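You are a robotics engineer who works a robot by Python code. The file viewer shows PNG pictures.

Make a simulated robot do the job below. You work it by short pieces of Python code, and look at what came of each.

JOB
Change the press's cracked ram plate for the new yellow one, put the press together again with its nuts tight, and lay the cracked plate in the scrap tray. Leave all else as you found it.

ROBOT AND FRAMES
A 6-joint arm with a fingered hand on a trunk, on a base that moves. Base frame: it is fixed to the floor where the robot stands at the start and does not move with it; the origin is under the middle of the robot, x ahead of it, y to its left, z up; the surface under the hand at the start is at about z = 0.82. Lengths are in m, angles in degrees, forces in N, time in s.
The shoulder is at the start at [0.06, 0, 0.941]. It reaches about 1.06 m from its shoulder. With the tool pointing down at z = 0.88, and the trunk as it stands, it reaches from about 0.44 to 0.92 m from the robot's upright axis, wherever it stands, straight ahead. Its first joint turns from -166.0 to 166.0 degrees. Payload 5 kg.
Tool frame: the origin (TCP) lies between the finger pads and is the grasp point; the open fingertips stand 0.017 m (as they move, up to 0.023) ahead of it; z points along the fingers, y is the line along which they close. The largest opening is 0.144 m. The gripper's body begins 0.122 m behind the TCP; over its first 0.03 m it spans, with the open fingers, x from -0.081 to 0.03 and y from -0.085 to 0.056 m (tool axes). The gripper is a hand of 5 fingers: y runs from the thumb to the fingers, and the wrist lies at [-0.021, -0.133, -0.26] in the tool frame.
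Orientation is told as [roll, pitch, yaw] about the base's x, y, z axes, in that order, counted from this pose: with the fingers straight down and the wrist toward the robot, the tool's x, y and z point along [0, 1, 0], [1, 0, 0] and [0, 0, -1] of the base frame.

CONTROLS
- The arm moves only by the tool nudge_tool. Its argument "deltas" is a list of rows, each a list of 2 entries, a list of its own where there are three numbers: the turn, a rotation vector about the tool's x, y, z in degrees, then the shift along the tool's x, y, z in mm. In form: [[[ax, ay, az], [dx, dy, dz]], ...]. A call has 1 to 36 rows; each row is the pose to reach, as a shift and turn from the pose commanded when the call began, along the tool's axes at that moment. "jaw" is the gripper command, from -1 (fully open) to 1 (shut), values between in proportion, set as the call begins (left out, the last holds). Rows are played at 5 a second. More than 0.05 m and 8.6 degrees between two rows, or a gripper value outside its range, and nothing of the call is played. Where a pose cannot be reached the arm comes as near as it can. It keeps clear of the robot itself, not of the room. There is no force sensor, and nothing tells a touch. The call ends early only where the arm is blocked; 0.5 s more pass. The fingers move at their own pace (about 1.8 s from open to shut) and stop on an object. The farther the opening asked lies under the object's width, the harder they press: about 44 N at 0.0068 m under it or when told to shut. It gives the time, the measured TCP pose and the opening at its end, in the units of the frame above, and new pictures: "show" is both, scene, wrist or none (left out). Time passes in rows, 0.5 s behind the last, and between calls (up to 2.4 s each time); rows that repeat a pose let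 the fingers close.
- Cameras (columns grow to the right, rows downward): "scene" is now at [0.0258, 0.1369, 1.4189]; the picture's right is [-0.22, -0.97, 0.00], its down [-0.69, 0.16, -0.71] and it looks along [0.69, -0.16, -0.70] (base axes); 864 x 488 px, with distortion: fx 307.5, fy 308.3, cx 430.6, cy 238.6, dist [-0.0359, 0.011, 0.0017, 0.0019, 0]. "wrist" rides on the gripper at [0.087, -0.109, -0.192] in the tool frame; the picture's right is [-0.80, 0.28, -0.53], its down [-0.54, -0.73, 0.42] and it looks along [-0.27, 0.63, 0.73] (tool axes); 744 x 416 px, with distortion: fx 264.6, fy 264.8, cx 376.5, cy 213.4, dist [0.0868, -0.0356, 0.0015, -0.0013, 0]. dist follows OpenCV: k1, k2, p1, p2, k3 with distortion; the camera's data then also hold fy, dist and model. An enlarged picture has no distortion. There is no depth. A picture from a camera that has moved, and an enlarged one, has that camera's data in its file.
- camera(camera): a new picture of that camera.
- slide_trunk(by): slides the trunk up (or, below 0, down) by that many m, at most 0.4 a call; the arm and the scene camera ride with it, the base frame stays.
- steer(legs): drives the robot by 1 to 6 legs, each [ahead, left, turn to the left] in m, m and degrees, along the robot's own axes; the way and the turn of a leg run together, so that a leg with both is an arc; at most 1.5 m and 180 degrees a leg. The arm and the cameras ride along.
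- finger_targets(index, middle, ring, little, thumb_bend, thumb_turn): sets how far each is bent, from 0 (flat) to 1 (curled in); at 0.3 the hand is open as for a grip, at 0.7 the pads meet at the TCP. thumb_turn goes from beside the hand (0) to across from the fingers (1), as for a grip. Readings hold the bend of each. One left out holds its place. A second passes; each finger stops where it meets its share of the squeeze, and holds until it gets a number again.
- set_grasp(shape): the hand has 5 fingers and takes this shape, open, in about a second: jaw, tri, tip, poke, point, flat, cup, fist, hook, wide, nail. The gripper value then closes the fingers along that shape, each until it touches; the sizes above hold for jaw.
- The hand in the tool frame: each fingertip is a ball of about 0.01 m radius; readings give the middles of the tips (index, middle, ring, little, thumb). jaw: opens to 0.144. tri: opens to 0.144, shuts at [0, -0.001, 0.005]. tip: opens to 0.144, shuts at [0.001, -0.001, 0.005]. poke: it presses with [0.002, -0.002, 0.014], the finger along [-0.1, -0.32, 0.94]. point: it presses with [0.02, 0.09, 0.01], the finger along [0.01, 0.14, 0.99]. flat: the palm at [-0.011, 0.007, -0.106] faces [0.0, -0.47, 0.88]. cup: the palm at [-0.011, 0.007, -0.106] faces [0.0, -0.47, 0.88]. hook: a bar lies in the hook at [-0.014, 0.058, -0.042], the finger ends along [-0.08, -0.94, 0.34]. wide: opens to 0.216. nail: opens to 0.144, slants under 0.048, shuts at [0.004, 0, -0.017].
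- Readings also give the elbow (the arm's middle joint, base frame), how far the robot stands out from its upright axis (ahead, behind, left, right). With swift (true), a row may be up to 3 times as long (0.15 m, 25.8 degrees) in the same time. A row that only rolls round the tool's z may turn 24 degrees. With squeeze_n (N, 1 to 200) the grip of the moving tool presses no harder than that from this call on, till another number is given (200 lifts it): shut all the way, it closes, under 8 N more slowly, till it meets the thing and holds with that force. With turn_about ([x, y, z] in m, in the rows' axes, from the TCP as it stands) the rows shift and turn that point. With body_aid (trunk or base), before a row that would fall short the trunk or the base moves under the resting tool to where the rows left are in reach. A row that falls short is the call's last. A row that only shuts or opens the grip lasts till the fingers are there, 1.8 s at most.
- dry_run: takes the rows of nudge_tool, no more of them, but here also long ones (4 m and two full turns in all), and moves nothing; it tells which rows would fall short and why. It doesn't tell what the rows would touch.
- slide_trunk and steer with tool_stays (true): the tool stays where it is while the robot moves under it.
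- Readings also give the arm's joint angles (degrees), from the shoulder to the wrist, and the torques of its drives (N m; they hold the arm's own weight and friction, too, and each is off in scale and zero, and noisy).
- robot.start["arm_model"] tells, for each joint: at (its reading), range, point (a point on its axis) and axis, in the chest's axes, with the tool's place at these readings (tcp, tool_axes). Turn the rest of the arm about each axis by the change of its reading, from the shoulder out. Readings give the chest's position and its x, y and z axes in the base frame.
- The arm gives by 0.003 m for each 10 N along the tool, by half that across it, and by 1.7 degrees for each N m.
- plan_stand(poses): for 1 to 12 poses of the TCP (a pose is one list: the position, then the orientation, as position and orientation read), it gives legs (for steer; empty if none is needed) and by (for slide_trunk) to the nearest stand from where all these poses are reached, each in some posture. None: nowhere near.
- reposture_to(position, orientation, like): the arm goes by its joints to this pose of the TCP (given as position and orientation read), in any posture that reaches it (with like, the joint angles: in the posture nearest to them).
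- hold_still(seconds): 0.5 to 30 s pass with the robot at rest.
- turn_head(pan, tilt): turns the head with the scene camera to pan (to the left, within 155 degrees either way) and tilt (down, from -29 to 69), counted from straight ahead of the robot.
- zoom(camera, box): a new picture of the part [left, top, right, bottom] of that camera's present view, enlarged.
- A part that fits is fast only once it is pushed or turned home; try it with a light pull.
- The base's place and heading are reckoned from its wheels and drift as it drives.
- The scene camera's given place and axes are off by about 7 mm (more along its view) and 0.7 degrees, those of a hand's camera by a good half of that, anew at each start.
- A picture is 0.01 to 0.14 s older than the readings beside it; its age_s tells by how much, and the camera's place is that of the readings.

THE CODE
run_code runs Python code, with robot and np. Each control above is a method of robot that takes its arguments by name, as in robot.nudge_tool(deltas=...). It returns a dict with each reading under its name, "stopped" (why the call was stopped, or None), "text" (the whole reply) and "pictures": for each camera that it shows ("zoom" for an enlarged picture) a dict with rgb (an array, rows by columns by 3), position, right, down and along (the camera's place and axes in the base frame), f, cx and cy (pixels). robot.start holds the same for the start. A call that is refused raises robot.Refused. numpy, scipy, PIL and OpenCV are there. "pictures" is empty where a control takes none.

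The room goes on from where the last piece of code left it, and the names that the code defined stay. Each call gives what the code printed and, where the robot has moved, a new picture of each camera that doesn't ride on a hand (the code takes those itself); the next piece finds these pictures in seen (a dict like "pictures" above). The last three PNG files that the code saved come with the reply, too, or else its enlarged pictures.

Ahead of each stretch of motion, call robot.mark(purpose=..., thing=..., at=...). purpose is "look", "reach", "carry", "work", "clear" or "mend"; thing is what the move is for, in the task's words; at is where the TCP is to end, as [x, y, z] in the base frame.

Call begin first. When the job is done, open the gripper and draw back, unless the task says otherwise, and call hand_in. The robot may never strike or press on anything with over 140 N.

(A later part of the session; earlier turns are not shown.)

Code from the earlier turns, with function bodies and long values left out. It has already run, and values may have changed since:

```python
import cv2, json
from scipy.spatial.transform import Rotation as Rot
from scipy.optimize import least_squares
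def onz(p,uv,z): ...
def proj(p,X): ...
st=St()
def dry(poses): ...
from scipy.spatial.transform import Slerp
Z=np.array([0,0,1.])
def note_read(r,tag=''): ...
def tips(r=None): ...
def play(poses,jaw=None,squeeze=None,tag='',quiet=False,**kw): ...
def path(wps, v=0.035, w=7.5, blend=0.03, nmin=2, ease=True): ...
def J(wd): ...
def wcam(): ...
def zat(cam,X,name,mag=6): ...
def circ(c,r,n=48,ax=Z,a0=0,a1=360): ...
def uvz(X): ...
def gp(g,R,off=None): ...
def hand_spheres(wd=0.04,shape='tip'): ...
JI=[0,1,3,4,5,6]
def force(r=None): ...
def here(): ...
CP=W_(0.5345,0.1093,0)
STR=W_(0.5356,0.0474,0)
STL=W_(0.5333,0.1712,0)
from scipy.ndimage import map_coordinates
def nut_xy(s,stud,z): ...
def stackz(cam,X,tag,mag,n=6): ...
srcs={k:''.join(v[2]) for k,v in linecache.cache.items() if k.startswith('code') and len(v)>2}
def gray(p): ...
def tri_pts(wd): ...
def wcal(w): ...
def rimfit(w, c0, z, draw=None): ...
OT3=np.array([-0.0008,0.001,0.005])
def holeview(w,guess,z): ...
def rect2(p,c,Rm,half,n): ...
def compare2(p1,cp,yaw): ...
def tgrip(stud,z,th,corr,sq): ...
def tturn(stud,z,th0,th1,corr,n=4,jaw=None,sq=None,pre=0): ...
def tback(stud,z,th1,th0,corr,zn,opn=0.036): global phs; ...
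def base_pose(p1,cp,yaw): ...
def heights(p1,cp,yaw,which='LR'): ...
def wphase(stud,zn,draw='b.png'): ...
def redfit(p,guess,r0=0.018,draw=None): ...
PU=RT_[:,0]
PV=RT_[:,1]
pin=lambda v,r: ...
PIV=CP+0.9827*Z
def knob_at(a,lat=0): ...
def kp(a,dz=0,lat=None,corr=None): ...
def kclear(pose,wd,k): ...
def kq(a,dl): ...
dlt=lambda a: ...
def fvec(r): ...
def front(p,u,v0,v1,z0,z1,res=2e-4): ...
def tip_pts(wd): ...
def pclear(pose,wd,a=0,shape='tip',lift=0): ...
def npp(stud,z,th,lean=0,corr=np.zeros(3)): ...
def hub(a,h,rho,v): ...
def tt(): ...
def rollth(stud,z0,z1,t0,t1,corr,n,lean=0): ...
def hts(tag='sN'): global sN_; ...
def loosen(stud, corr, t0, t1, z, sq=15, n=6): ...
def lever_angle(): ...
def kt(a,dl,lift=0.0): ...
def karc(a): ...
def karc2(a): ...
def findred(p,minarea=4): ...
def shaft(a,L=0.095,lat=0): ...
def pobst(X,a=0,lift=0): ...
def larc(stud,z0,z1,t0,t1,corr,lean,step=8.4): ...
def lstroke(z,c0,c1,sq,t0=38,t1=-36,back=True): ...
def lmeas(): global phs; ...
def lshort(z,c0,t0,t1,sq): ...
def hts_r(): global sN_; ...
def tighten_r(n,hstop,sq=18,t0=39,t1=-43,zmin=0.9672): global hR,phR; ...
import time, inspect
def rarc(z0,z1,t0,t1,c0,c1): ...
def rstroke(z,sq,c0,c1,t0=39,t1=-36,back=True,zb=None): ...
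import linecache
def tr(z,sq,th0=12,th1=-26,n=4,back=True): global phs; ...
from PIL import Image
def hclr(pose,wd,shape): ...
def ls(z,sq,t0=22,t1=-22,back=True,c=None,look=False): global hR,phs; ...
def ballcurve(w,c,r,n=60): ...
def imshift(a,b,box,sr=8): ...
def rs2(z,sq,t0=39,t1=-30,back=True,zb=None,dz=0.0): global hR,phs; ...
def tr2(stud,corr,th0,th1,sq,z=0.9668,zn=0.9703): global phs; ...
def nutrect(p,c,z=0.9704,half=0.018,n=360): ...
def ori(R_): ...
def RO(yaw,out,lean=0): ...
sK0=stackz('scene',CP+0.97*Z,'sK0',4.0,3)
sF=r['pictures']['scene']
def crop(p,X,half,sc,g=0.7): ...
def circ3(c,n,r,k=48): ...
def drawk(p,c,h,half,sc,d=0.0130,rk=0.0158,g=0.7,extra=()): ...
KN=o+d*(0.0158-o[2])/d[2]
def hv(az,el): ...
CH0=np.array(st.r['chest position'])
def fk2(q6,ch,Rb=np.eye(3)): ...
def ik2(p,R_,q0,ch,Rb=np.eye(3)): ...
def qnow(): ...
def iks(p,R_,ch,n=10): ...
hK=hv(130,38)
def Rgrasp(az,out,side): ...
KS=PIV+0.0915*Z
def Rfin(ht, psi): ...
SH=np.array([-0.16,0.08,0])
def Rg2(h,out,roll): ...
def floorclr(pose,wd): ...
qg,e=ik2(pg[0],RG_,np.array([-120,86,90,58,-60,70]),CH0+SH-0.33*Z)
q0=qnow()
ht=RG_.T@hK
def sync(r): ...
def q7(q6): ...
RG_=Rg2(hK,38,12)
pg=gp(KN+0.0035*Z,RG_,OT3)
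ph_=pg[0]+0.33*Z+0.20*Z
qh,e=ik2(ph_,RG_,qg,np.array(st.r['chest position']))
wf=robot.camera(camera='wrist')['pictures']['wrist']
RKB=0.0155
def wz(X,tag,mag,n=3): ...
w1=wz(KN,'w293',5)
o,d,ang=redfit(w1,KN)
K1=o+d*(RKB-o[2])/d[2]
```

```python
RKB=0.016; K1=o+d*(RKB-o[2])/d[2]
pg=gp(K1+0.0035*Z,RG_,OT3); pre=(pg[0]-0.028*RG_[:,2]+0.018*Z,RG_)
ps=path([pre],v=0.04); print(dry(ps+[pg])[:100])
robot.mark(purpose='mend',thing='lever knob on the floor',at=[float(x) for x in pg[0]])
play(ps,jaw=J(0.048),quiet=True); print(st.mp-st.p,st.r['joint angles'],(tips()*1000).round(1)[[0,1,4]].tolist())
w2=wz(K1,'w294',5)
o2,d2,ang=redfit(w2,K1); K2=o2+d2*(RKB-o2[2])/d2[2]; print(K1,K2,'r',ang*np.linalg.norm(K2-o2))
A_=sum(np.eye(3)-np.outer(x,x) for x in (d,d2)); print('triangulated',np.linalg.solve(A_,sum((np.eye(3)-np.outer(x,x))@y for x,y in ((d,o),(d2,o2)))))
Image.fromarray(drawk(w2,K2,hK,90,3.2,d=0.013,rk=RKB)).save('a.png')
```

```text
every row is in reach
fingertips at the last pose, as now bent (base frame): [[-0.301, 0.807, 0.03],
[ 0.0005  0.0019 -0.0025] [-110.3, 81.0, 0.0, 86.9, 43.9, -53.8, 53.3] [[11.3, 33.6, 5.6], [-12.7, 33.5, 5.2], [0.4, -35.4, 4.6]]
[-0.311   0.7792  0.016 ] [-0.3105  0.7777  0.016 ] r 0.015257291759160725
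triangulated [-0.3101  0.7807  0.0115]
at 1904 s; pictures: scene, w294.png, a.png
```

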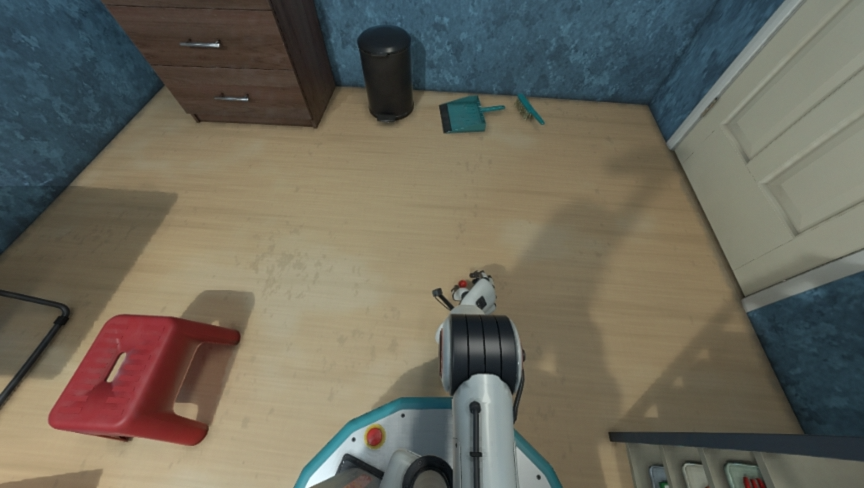

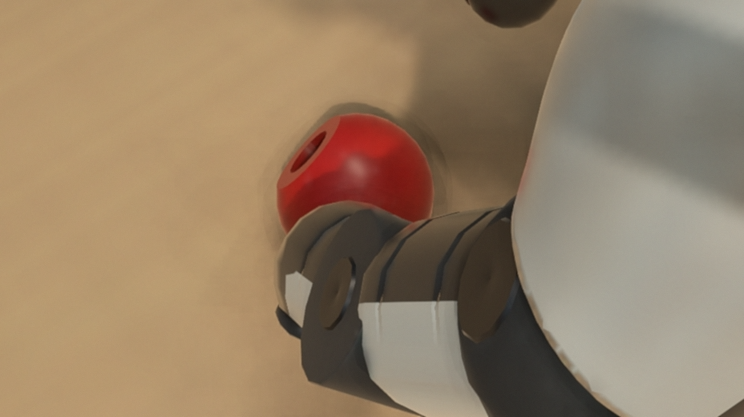

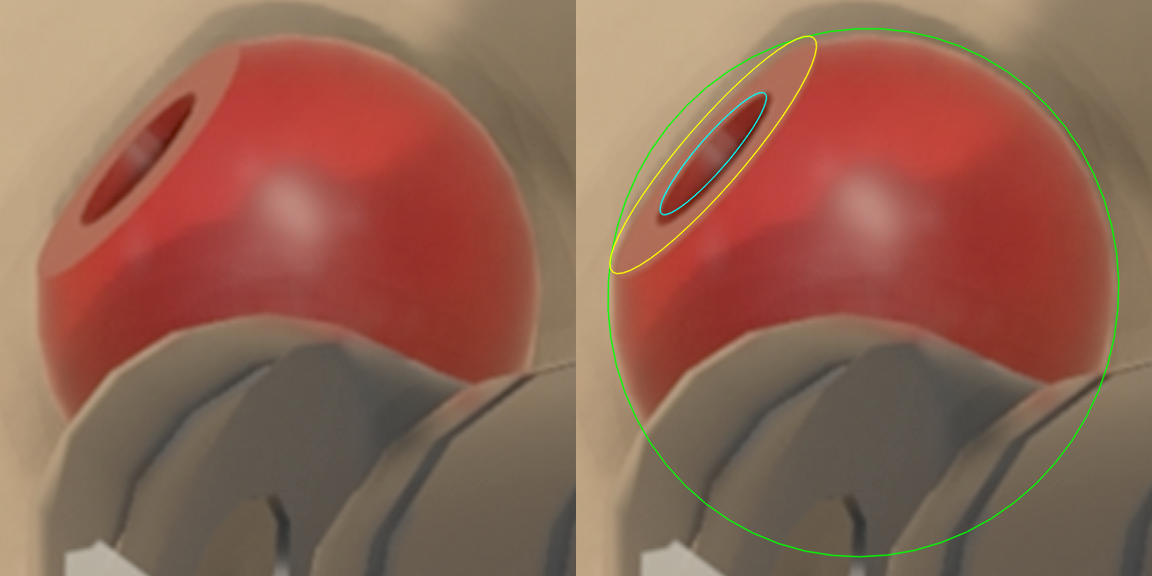

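```python
K3=o2+d2*(0.0138-o2[2])/d2[2]; err=st.mp-st.p
pg=gp(K3+0.003*Z-err,RG_,OT3)
play(path([pg],v=0.012)+[pg],quiet=True); pad=st.mp+st.mR@OT3
print('pad',pad,'knob in tool',(st.mR.T@(K3-st.mp)*1000).round(1),(tips()*1000).round(1)[[0,1,4]].tolist())
def force2():
    return force()
print(force())
w3=wz(K3,'w295',5); o3,d3,ang=redfit(w3,K3); print(o3+d3*(0.0138-o3[2])/d3[2],'r',ang*np.linalg.norm(K3-o3))
st.scam=robot.camera(camera='scene')['pictures']['scene']; s3=stackz('scene',K3,'s295',6,3)
ex=[(ballcurve(w3,st.mp+st.mR@tips()[k],0.010),(255,0,255)) for k in (0,1,4)]
ex2=[(ballcurve(s3,st.mp+st.mR@tips()[k],0.010),(255,0,255)) for k in (0,1,4)]
Image.fromarray(np.vstack([drawk(w3,K3,hK,200,1.5,d=0.013,rk=0.0158,extra=ex),drawk(s3,K3,hK,100,3,d=0.013,rk=0.0158,extra=ex2)])).save('a.png')
```

```text
pad [-0.3104  0.7797  0.0178] knob in tool [-3.6  0.3  7.8] [[11.3, 33.6, 5.6], [-12.7, 33.5, 5.2], [0.4, -35.4, 4.6]]
F uvz [ 0.  -8.1  3.8] M [ 0.49 -0.12 -0.11]
[-0.3094  0.7811  0.0138] r 0.015513093793877981
at 1906 s; pictures: scene, w295.png, s295.png, a.png
```

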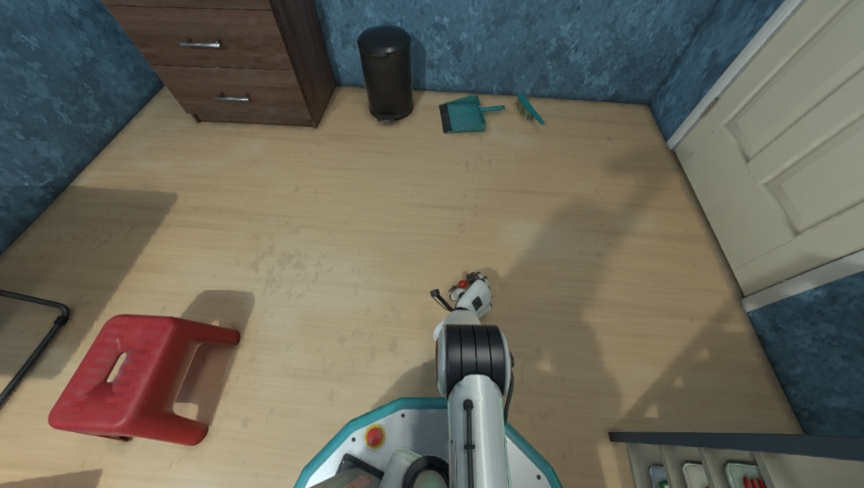

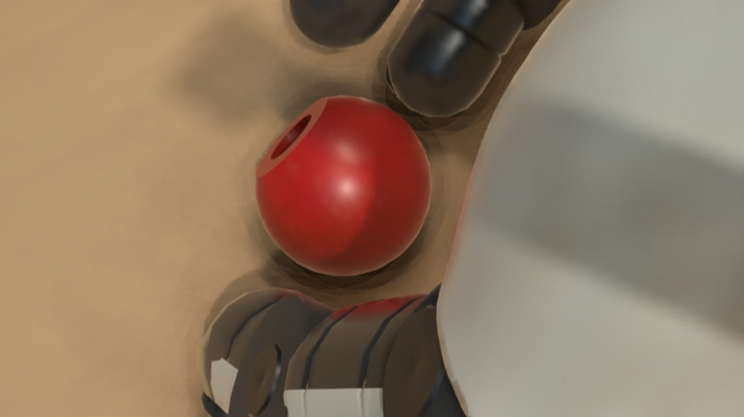

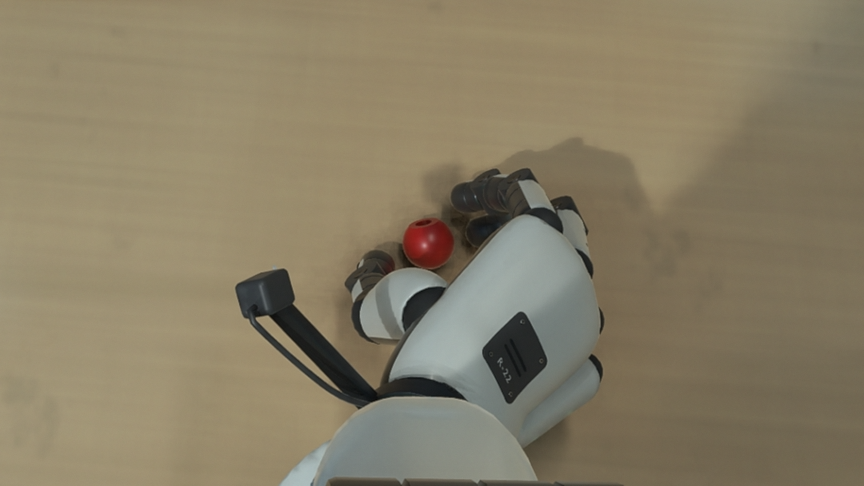

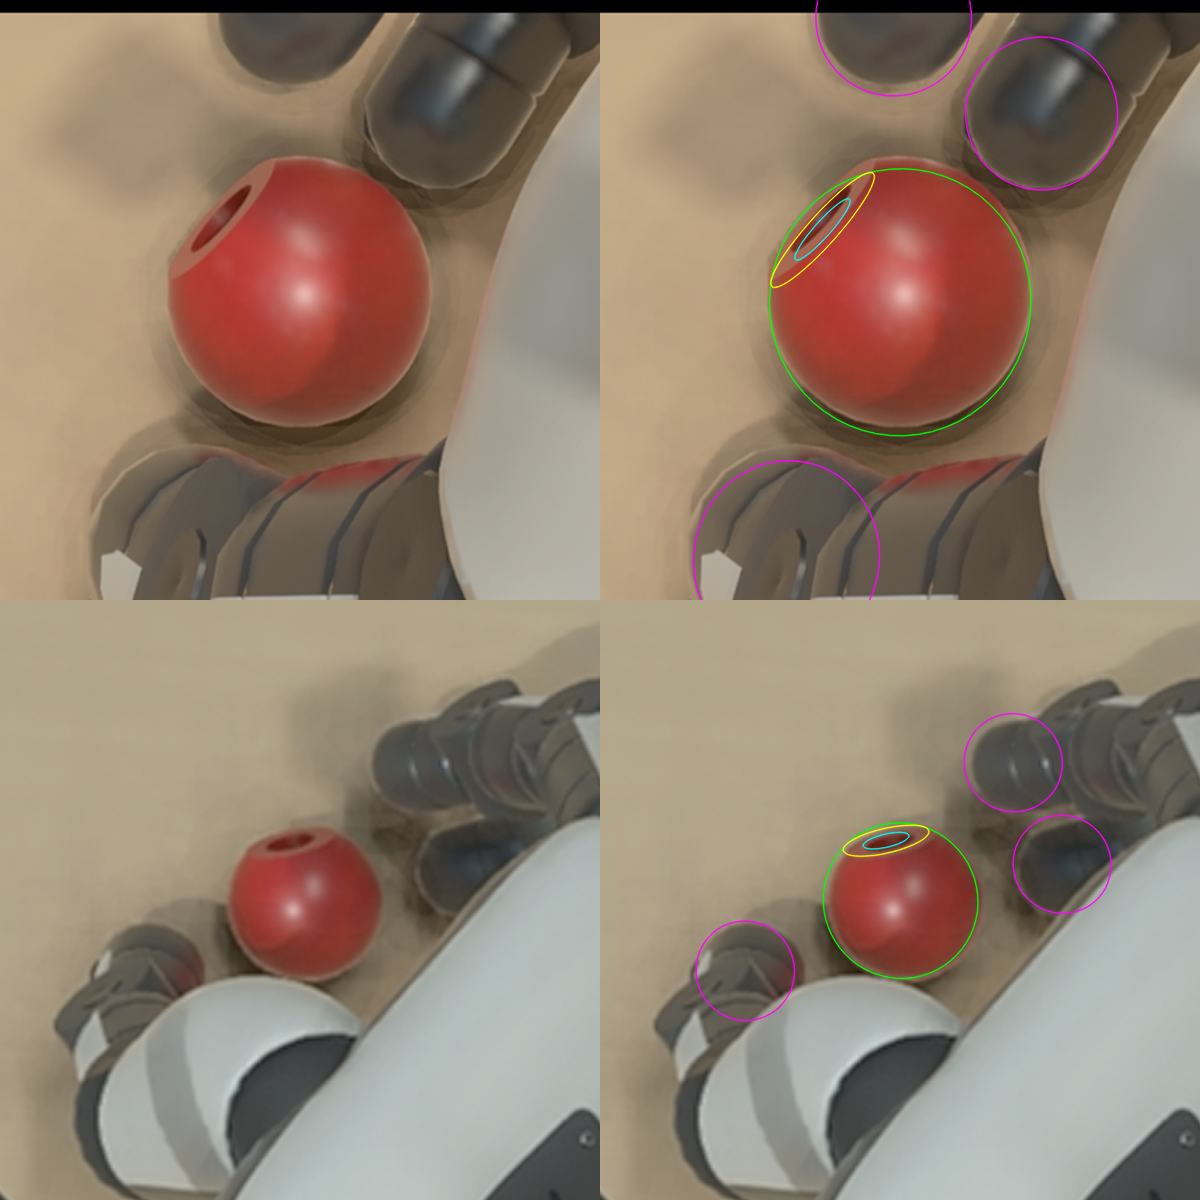

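```python
play([here(),here(),here()],jaw=1,squeeze=7,quiet=True); print(st.r['width'],(tips()*1000).round(1)[[0,1,4]].tolist(),st.mp-st.p)
from scipy.optimize import minimize
def knobfit(w,c0,h0,rk=0.0158,dk=0.01285,rh=0.0051,free_depth=False):
    # ball centre across the view and hole direction, from edges
    g=cv2.GaussianBlur(w['rgb'].astype(np.float32),(0,0),0.9)
    gm=np.sqrt(np.sqrt(sum(cv2.Sobel(g[...,k],cv2.CV_32F,1,0)**2+cv2.Sobel(g[...,k],cv2.CV_32F,0,1)**2 for k in range(3))))
    o,d,ang=redfit(w,c0); c=o+d*np.linalg.norm(c0-o)
    e1=np.cross(h0,d); e1/=np.linalg.norm(e1); e2=np.cross(h0,e1); b2=np.cross(d,e1)
    def mk(x):
        h=h0+np.radians(x[0])*e1+np.radians(x[1])*e2; h/=np.linalg.norm(h); return c+1e-3*(x[2]*e1+x[3]*b2),h
    def sc(x):
        cc,h=mk(x); B=ballcurve(w,cc,rk,80); B=B[(B-cc)@h<dk-0.0003]; t=0
        for X,wt in ((B,1.5),(circ3(cc+dk*h,h,rh,40),1),(circ3(cc+dk*h,h,np.sqrt(rk**2-dk**2),60),0.8)):
            uv=proj(w,X); t+=wt*map_coordinates(gm,[uv[:,1],uv[:,0]],order=1,mode='nearest').mean()
        return -t
    b=min((sc([i,j,0,0]),i,j) for i in np.arange(-30,31,2.5) for j in np.arange(-30,31,2.5))
    x0=np.array([b[1],b[2],0,0.]); r=minimize(sc,x0,method='Nelder-Mead',options=dict(initial_simplex=np.vstack([x0,x0+np.diag([1.5,1.5,.3,.3])]),maxiter=250))
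    cc,h=mk(r.x); return cc,h,-r.fun
def klook(tag,ct,ht):
    w=wz(st.mp+st.mR@ct,tag,5); c,h,s_=knobfit(w,st.mp+st.mR@ct,st.mR@ht)
    Image.fromarray(drawk(w,c,h,130,2.2,d=0.01285,rk=0.0158)).save('a.png'); ct,ht=st.mR.T@(c-st.mp),st.mR.T@h
    print('knob in tool',(ct*1000).round(1),'hole',ht.round(3),'score %.1f'%s_); return w,ct,ht
w4,ct,ht=klook('w296',np.array([-0.002,0.001,0.006]),RG_.T@hK)
```

```text
0.0252 [[12.0, 19.7, 5.1], [-12.8, 22.1, 5.1], [-0.1, -25.1, 4.7]] [ 0.0002  0.0023 -0.0016]
Traceback (most recent call last):
  File "code537", line 20, in klook
    w=wz(st.mp+st.mR@ct,tag,5); c,h,s_=knobfit(w,st.mp+st.mR@ct,st.mR@ht)
  File "code534", line 5, in wz
    ps=[zat('wrist',X,tag,mag) for _ in range(n)]; p=wcal(ps[0]); p['rgb']=np.mean([q['rgb'].astype(np.float32) for q in ps],axis=0).round().astype(np.uint8); return p
                                                     ~~~~^^^^^^^
  File "code423", line 2, in wcal
    pos,R=apply(np.array(w['position']),camR(w),cal.corr['wrist']); q=dict(w); q.update(position=pos,right=R[:,0],down=R[:,1],along=R[:,2]); return q
          ~~~~~^^^^^^^^^^^^^^^^^^^^^^^^^^^^^^^^^^^^^^^^^^^^^^^^^^^
  File "code13", line 11, in apply
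    def apply(pos,R,c): return pos+R@c[3:],R@ex(c[:3])
                                             ~~^^^^^^^
TypeError: 'list' object is not callable
at 1908 s; pictures: scene, w296.png
```

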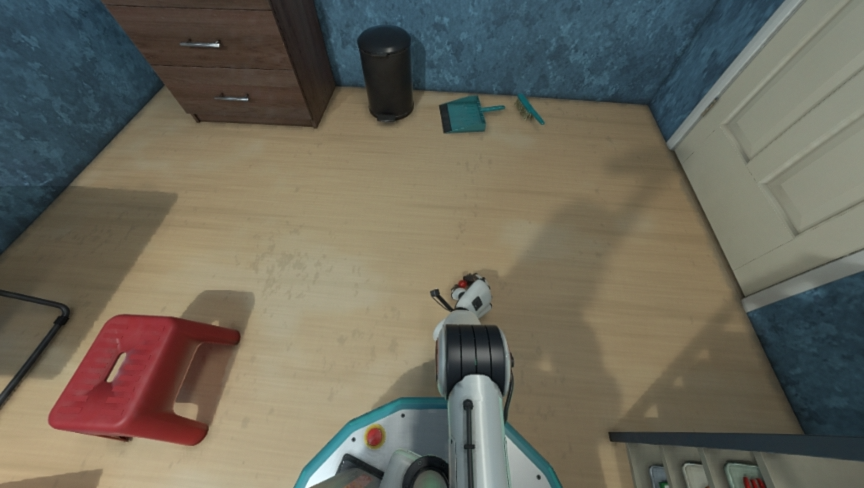

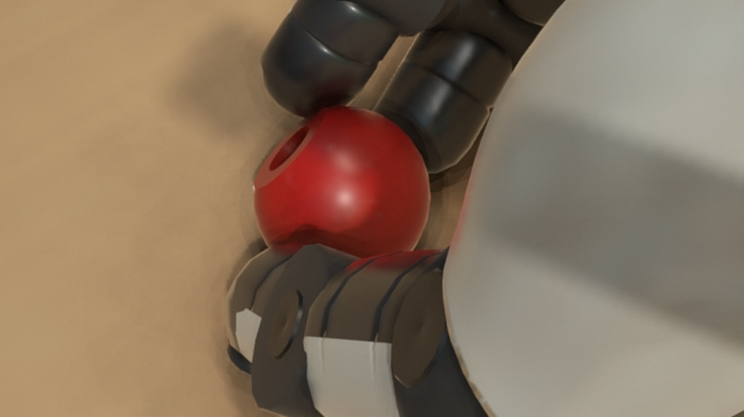

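```python
import re
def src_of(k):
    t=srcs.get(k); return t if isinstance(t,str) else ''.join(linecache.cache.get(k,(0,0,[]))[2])
t13=src_of('code13'); m_=re.search(r'^(def ex\(.*|ex\s*=.*)$',t13,re.M); print(m_.group(0)); exec(m_.group(0))
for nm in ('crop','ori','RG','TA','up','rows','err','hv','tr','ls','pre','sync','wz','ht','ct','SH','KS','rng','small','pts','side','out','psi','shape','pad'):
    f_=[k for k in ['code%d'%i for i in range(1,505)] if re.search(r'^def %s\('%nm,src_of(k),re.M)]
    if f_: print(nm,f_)
w4,ct,ht=klook('w296',np.array([-0.002,0.001,0.006]),RG_.T@hK)
```

```text
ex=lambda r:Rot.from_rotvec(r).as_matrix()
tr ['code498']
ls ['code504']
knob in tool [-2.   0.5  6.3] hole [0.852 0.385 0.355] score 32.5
at 1908 s; pictures: w296.png, a.png
```

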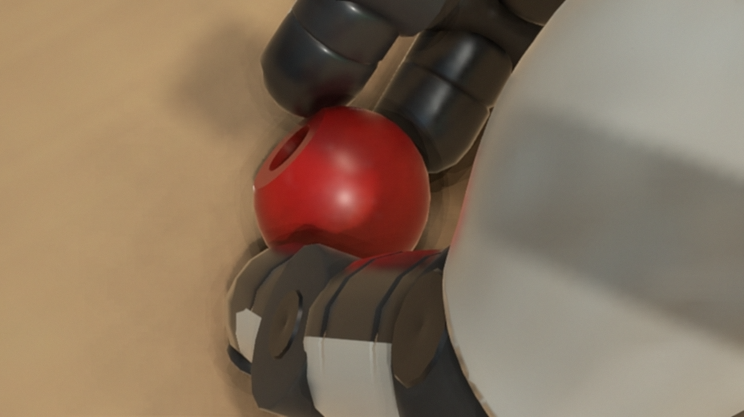

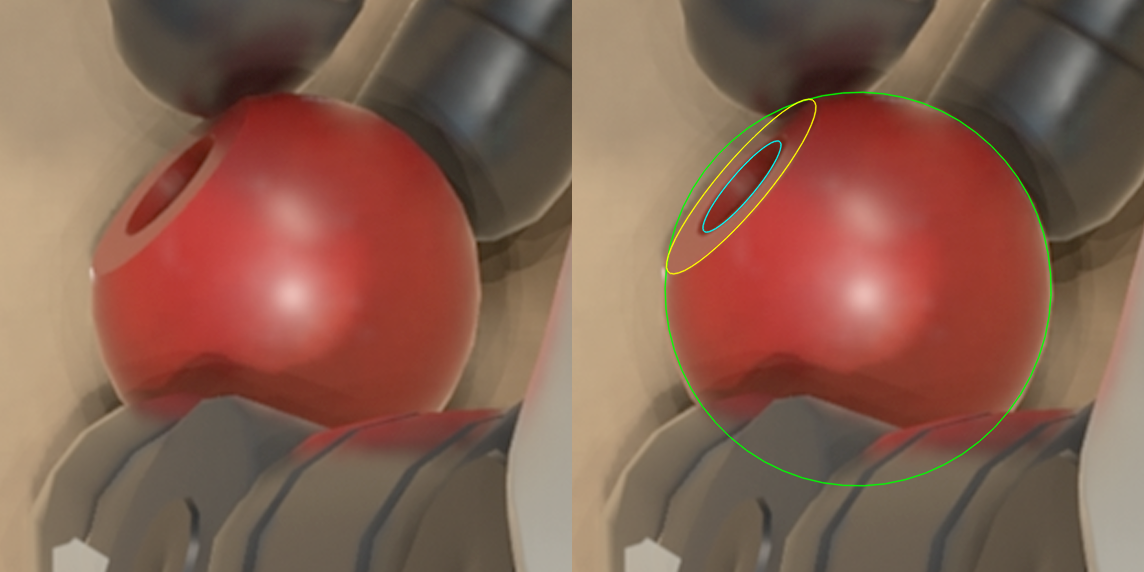

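```python
src=inspect.getsource(knobfit).replace("cc,h=mk(x); B=","cc,h=mk(x)\n        if h@d>-0.06: return 0\n        B=")
exec(src)
w4,ct,ht=klook('w296',np.array([-0.002,0.001,0.006]),RG_.T@hK)
robot.mark(purpose='mend',thing='lever knob',at=[float(x) for x in st.p+0.2*Z])
play(path([(st.p+0.03*Z,st.R),(st.p+0.20*Z,st.R)],v=0.03),quiet=True); print(st.r['width'],(tips()*1000).round(1)[[0,1,4]].tolist())
w4,ct,ht=klook('w297',ct,ht)
print(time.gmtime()[3:5])
```

```text
knob in tool [-2.   0.5  6.3] hole [ 0.983  0.182 -0.002] score 32.0
0.021 [[12.2, 18.6, 5.7], [-12.3, 21.2, 6.3], [0.0, -24.0, 4.5]]
knob in tool [-1.5 -0.1  6.8] hole [ 0.978  0.205 -0.028] score 34.3
(19, 47)
at 1910 s; pictures: scene, w296.png, w297.png, a.png
```

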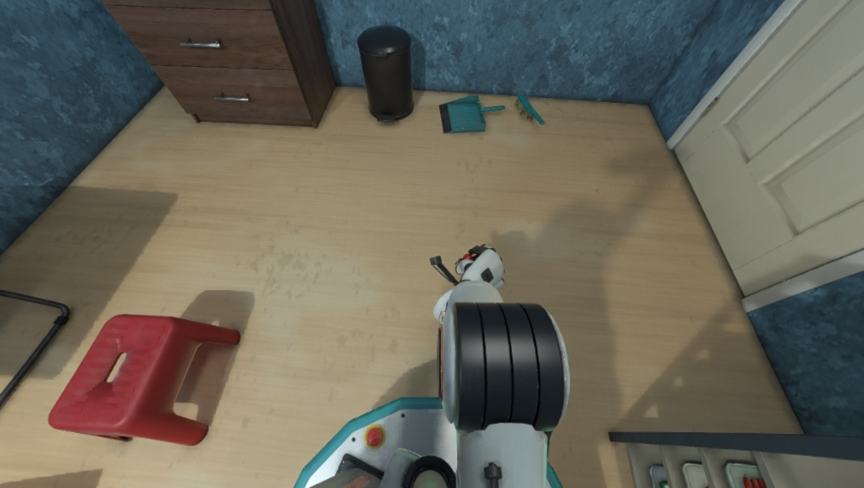

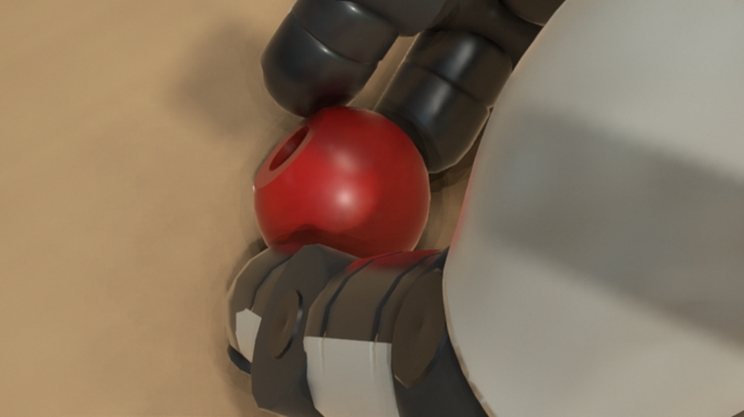

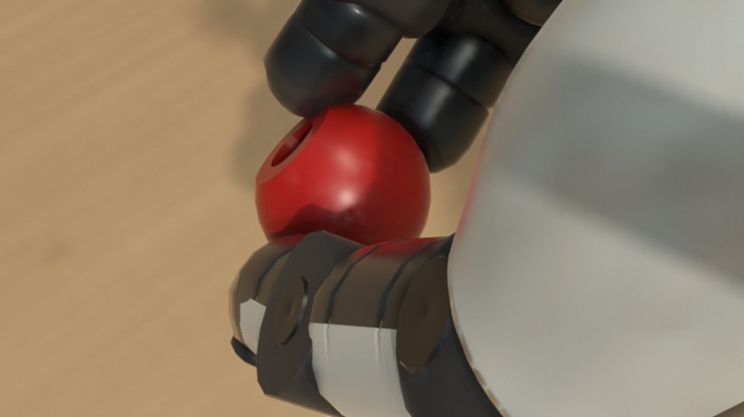

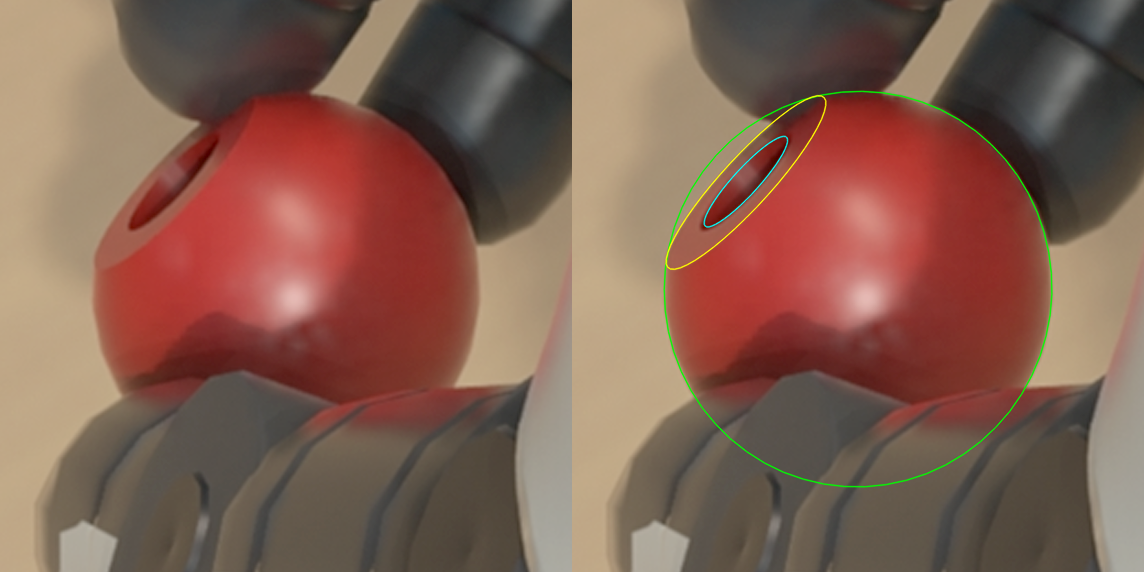

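```python
sync(robot.slide_trunk(by=0.33))
r=robot.turn_head(pan=-12.9,tilt=44.6); note_read(r); st.scam=r['pictures']['scene']
w4,ct,ht=klook('w298',ct,ht); print((tips()*1000).round(1)[[0,1,4]].tolist())
sP=stackz('scene',CP+0.99*Z,'sP',5.0,4)
cs=[]
for g in (STL,STR):
    c=nut_xy(sP,g,0.9704); c,ph=rimfit(sP,c,0.9704); cs.append(c); print((uvz(c-g)*1000).round(1),'phase %.1f'%ph)
im=sP['rgb'].copy()
for X in [circ(c+0.9704*Z,0.0135,40) for c in cs]+[circ(np.mean(cs,0)+z*Z,0.0045,30) for z in (0.995,1.079)]:
    cv2.polylines(im,[np.round(proj(sP,X)*8).astype(np.int32)],True,(255,0,0),1,cv2.LINE_AA,3)
Image.fromarray(im).resize((1728,972),Image.BICUBIC).save('b.png')
```

```text
None [-0.31   0.774  0.55 ] [-111.1, 56.8, 0.0, 103.6, 47.1, -46.4, 45.0] [-0.158, 0.0823, -0.3] [-0.35, 0.24]
knob in tool [-0.9 -0.2  7.2] hole [ 0.975  0.22  -0.009] score 36.9
[[12.2, 18.6, 5.7], [-12.2, 21.2, 5.1], [0.0, -24.0, 4.5]]
[-1.5 -1.3  0. ] phase 5.6
[-1.  -0.9  0. ] phase 22.0
at 1917 s; pictures: scene, a.png, sP.png, b.png
```

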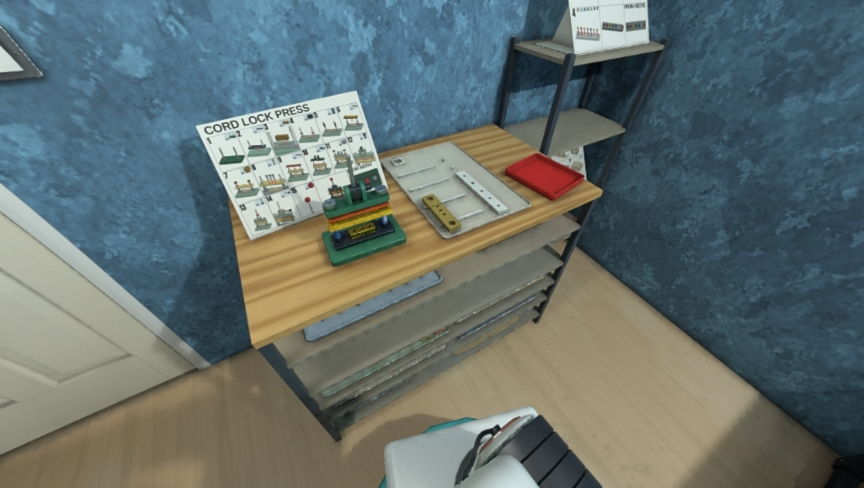

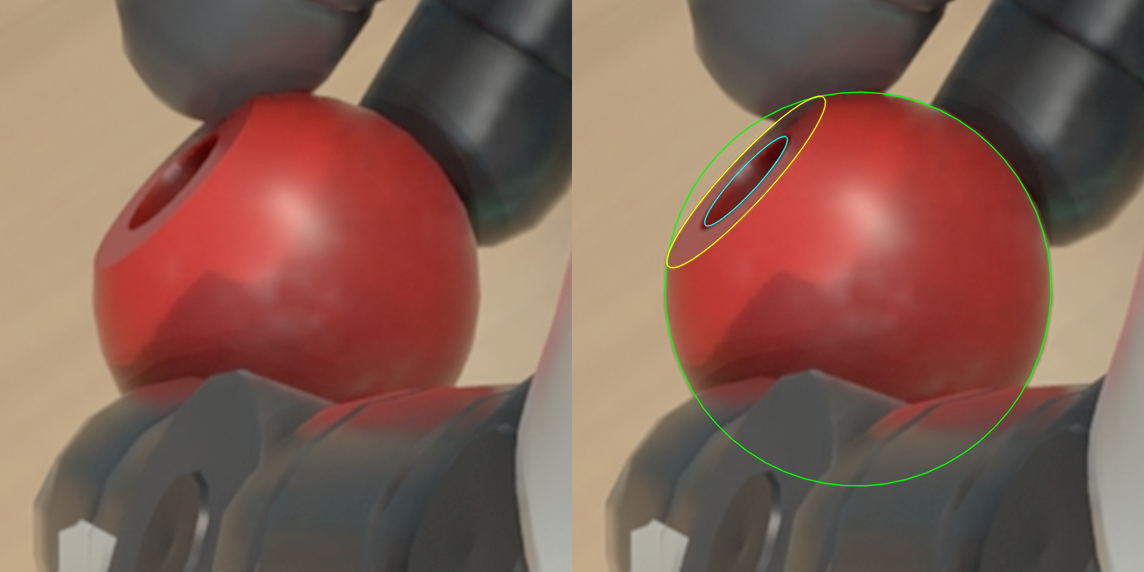

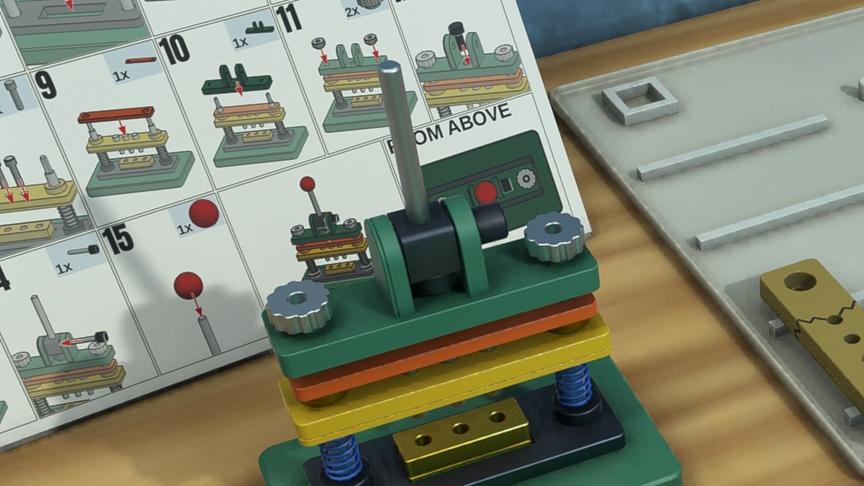

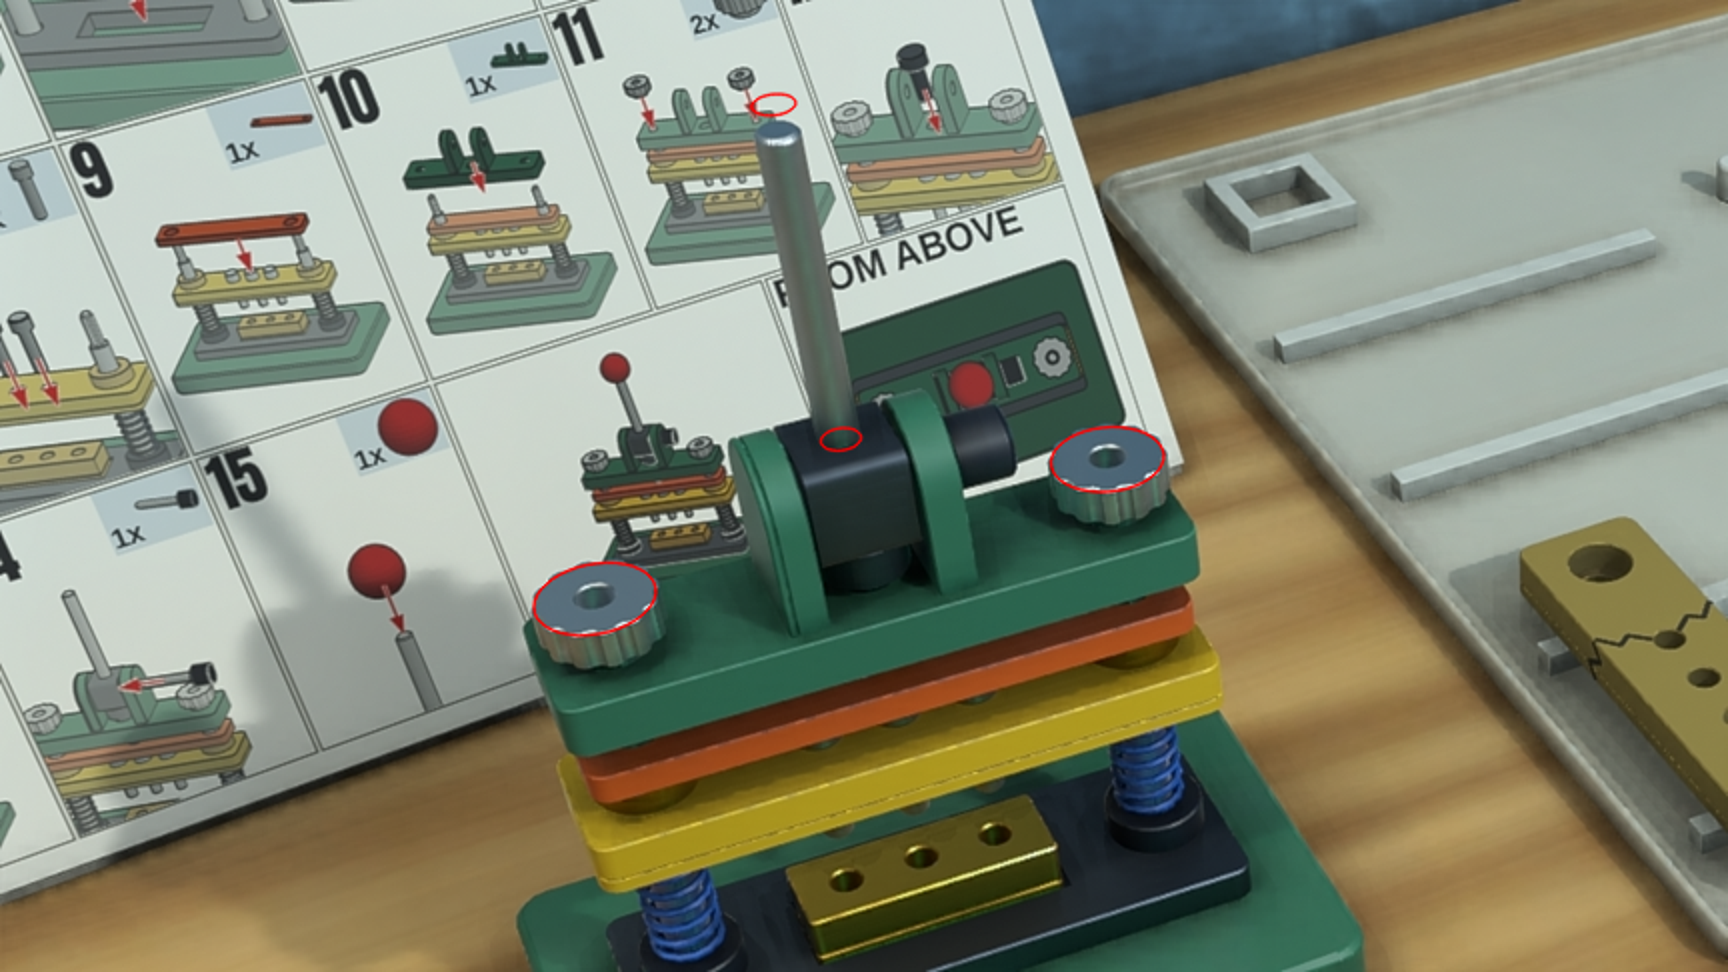

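```python
DP=np.mean(cs,0)-CP; DP[2]=0; print(uvz(DP)*1000)
Image.fromarray(np.hstack([crop(sK0,onz(sK0,(357,68),1.075),25,10,1)[0],crop(sP,onz(sP,(389.5,66.5),1.075),25,10,1)[0]])).save('b.png')
def resid(x):
    X=PIV+x[0]*PU+x[1]*PV+x[2]*Z; return np.r_[proj(sK0,X)[0]-[357,68],proj(sP,X+DP)[0]-[389.5,66.5]]
s_=least_squares(resid,[0,0,0.09]); print(s_.x*1000,s_.fun,'lean',np.degrees(np.arctan2(s_.x[0],s_.x[2])))
TOP=PIV+DP+s_.x[0]*PU+s_.x[1]*PV+s_.x[2]*Z; AXS=(TOP-PIV-DP-s_.x[1]*PV); AXS/=np.linalg.norm(AXS); print(TOP,AXS)
CH=np.array(st.r['chest position']); RB=np.array(st.r['chest axes']).T
def Rfin2(ht,psi,ax):
    R_=Rfin(ht,psi); v=np.cross(Z,ax); return Rot.from_rotvec(v).as_matrix()@R_
Rp=Rfin2(ht,20,AXS); pp=gp(TOP+0.040*AXS,Rp,ct)
qf,e=ik2(pp[0],Rp,np.array([6,-7,126,-61,-74,-16.]),CH,RB); print(qf.round(0),e)
q0=qnow()
def jpath(q0,q1,lead,n=200):
    out=[]
    for t in np.linspace(0,1,n):
        s=np.array([lead[k](t) for k in range(6)]); out.append(fk2(q0+(q1-q0)*s,CH,RB))
    return out
ss=lambda a,b:(lambda t:(lambda u:u*u*(3-2*u))(np.clip((t-a)/(b-a),0,1)))
JP=jpath(q0,qf,[ss(0.12,1),ss(0,0.6),ss(0,0.6),ss(0.05,1),ss(0,1),ss(0,1)])
Sx,rx=hand_spheres(0.03,'tri')
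for p_,R_,O_ in JP[::14]+[JP[-1]]:
    X=p_+Sx@R_.T; Xu=np.array([uvz(x) for x in X]); over=(Xu[:,0]>0.33)&(Xu[:,1]<0.44)
    print(uvz(p_).round(2),'z',uvz(R_[:,2]).round(1),'low over bench %.2f'%((X[:,2]-rx)[over].min() if over.any() else 9),min(pclear((p_-DP,R_),0.03,shape='tri').values()))
```

```text
[-1.2074 -1.1071  0.    ]
[-0.9779  0.1845 90.1653] [ 0.2557  0.2221 -0.2517 -0.219 ] lean -0.6213981804350596
[0.4765 0.2539 1.0729] [-0.0105 -0.0025  0.9999]
[  6.  -9. 124. -64. -73. -15.] 3.519652791755259e-09
[-0.07  0.83  0.55] z [-0.2  0.6 -0.8] low over bench 9.00 733
[-0.07  0.84  0.58] z [-0.2  0.6 -0.8] low over bench 9.00 730
[-0.08  0.86  0.65] z [-0.2  0.6 -0.7] low over bench 9.00 721
[-0.05  0.88  0.76] z [-0.2  0.7 -0.7] low over bench 9.00 688
[0.03 0.88 0.88] z [-0.1  0.8 -0.6] low over bench 9.00 628
[0.12 0.84 1.  ] z [ 0.1  0.8 -0.5] low over bench 9.00 549
[0.22 0.77 1.11] z [ 0.3  0.8 -0.4] low over bench 9.00 464
[0.31 0.67 1.18] z [ 0.6  0.8 -0.3] low over bench 9.00 388
[0.38 0.57 1.21] z [ 0.8  0.6 -0.2] low over bench 9.00 322
[0.45 0.47 1.2 ] z [ 0.9  0.5 -0.1] low over bench 1.14 247
[0.5  0.37 1.18] z [ 0.9  0.3 -0. ] low over bench 1.12 187
[0.52 0.27 1.15] z [1.  0.2 0. ] low over bench 1.03 101
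[0.53 0.19 1.13] z [1.  0.1 0. ] low over bench 1.02 52
[0.53 0.13 1.12] z [1.  0.1 0. ] low over bench 1.02 27
[0.52 0.1  1.11] z [1.  0.1 0. ] low over bench 1.02 11
[0.52 0.1  1.11] z [1.  0.1 0. ] low over bench 1.02 10
at 1917 s; pictures: b.png
```

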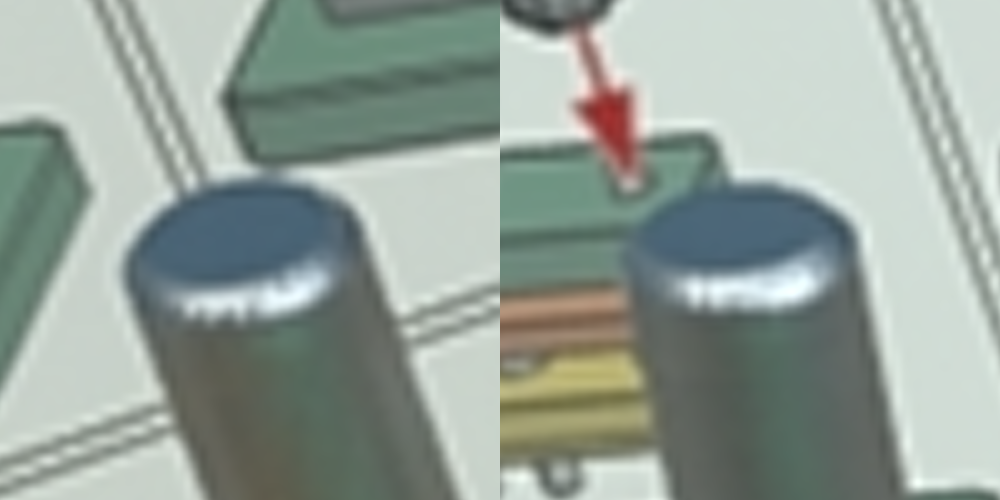

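```python
def resample(JP,v,w,nmax=36):
    d=np.array([max(np.linalg.norm(JP[i+1][0]-JP[i][0])/v,np.degrees(Rot.from_matrix(JP[i][1].T@JP[i+1][1]).magnitude())/w) for i in range(len(JP)-1)]); T=np.r_[0,np.cumsum(d+1e-9)]
    n=int(np.ceil(T[-1]+2.5)); wt=np.minimum(1,np.minimum(np.arange(1,n+1)/3.0,np.arange(n,0,-1)/4.0)); ts=np.minimum(np.cumsum(wt)/wt.sum()*T[-1],T[-1])
    sl=Slerp(T,Rot.from_matrix(np.array([j[1] for j in JP]))); P_=np.array([j[0] for j in JP])
    return [(np.array([np.interp(t,T,P_[:,k]) for k in range(3)]),sl(t).as_matrix()) for t in ts]
pp=gp(TOP+0.034*AXS,Rp,ct); qf,e=ik2(pp[0],Rp,qf,CH,RB)
JP=jpath(q0,qf,[ss(0.08,1),ss(0,0.62),ss(0,0.62),ss(0.05,1),ss(0,1),ss(0,1)])
dp0=st.p-JP[0][0]; JP=[(j[0]+dp0*(1-i/199),j[1]) for i,j in enumerate(JP)]
ps=resample(JP,0.047,8.2); print(len(ps),[min(pclear((p-DP,R_),0.03,shape='tri').values()) for p,R_ in ps[-10:]])
print([uvz(p).round(2).tolist() for p,_ in ps[12:26:2]])
txt=dry(ps[:36]); print(txt[:200])
if len(ps)<=38 and txt.startswith('every'):
    robot.mark(purpose='mend',thing='lever knob',at=[float(x) for x in pp[0]])
    play(ps,quiet=True); print(st.mp-st.p,st.r['joint angles'],st.r['trunk travel left (down, up)'],(tips()*1000).round(1)[[0,1,4]].tolist())
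    w4,ct,ht=klook('w299',ct,ht)
    wA=wz(TOP+0.012*Z,'wA',3); sA=stackz('scene',TOP+0.012*Z,'sA',6,3)
```

```text
33 [226, 200, 172, 130, 90, 59, 36, 24, 19, 7]
[[0.21, 0.81, 1.01], [0.26, 0.76, 1.06], [0.31, 0.7, 1.12], [0.36, 0.63, 1.16], [0.41, 0.56, 1.19], [0.45, 0.48, 1.19], [0.49, 0.39, 1.18]]
every row is in reach
fingertips at the last pose, as now bent (base frame): [[0.471, 0.268, 1.089], [0.467, 0.274, 1.112], [0.383, 0.22, 1.139], [0.374, 0.22, 1.157], [0.483, 0.231, 1.111]]
[-0.0005 -0.0007 -0.0006] [6.0, -8.9, 0.0, 124.8, -63.3, -73.4, -16.3] [-0.35, 0.24] [[13.0, 18.5, 4.8], [-12.2, 21.2, 5.1], [1.0, -23.1, 4.1]]
knob in tool [-3.  -0.6  6.5] hole [0.93  0.343 0.131] score 37.8
at 1924 s; pictures: scene, a.png, wA.png, sA.png
```

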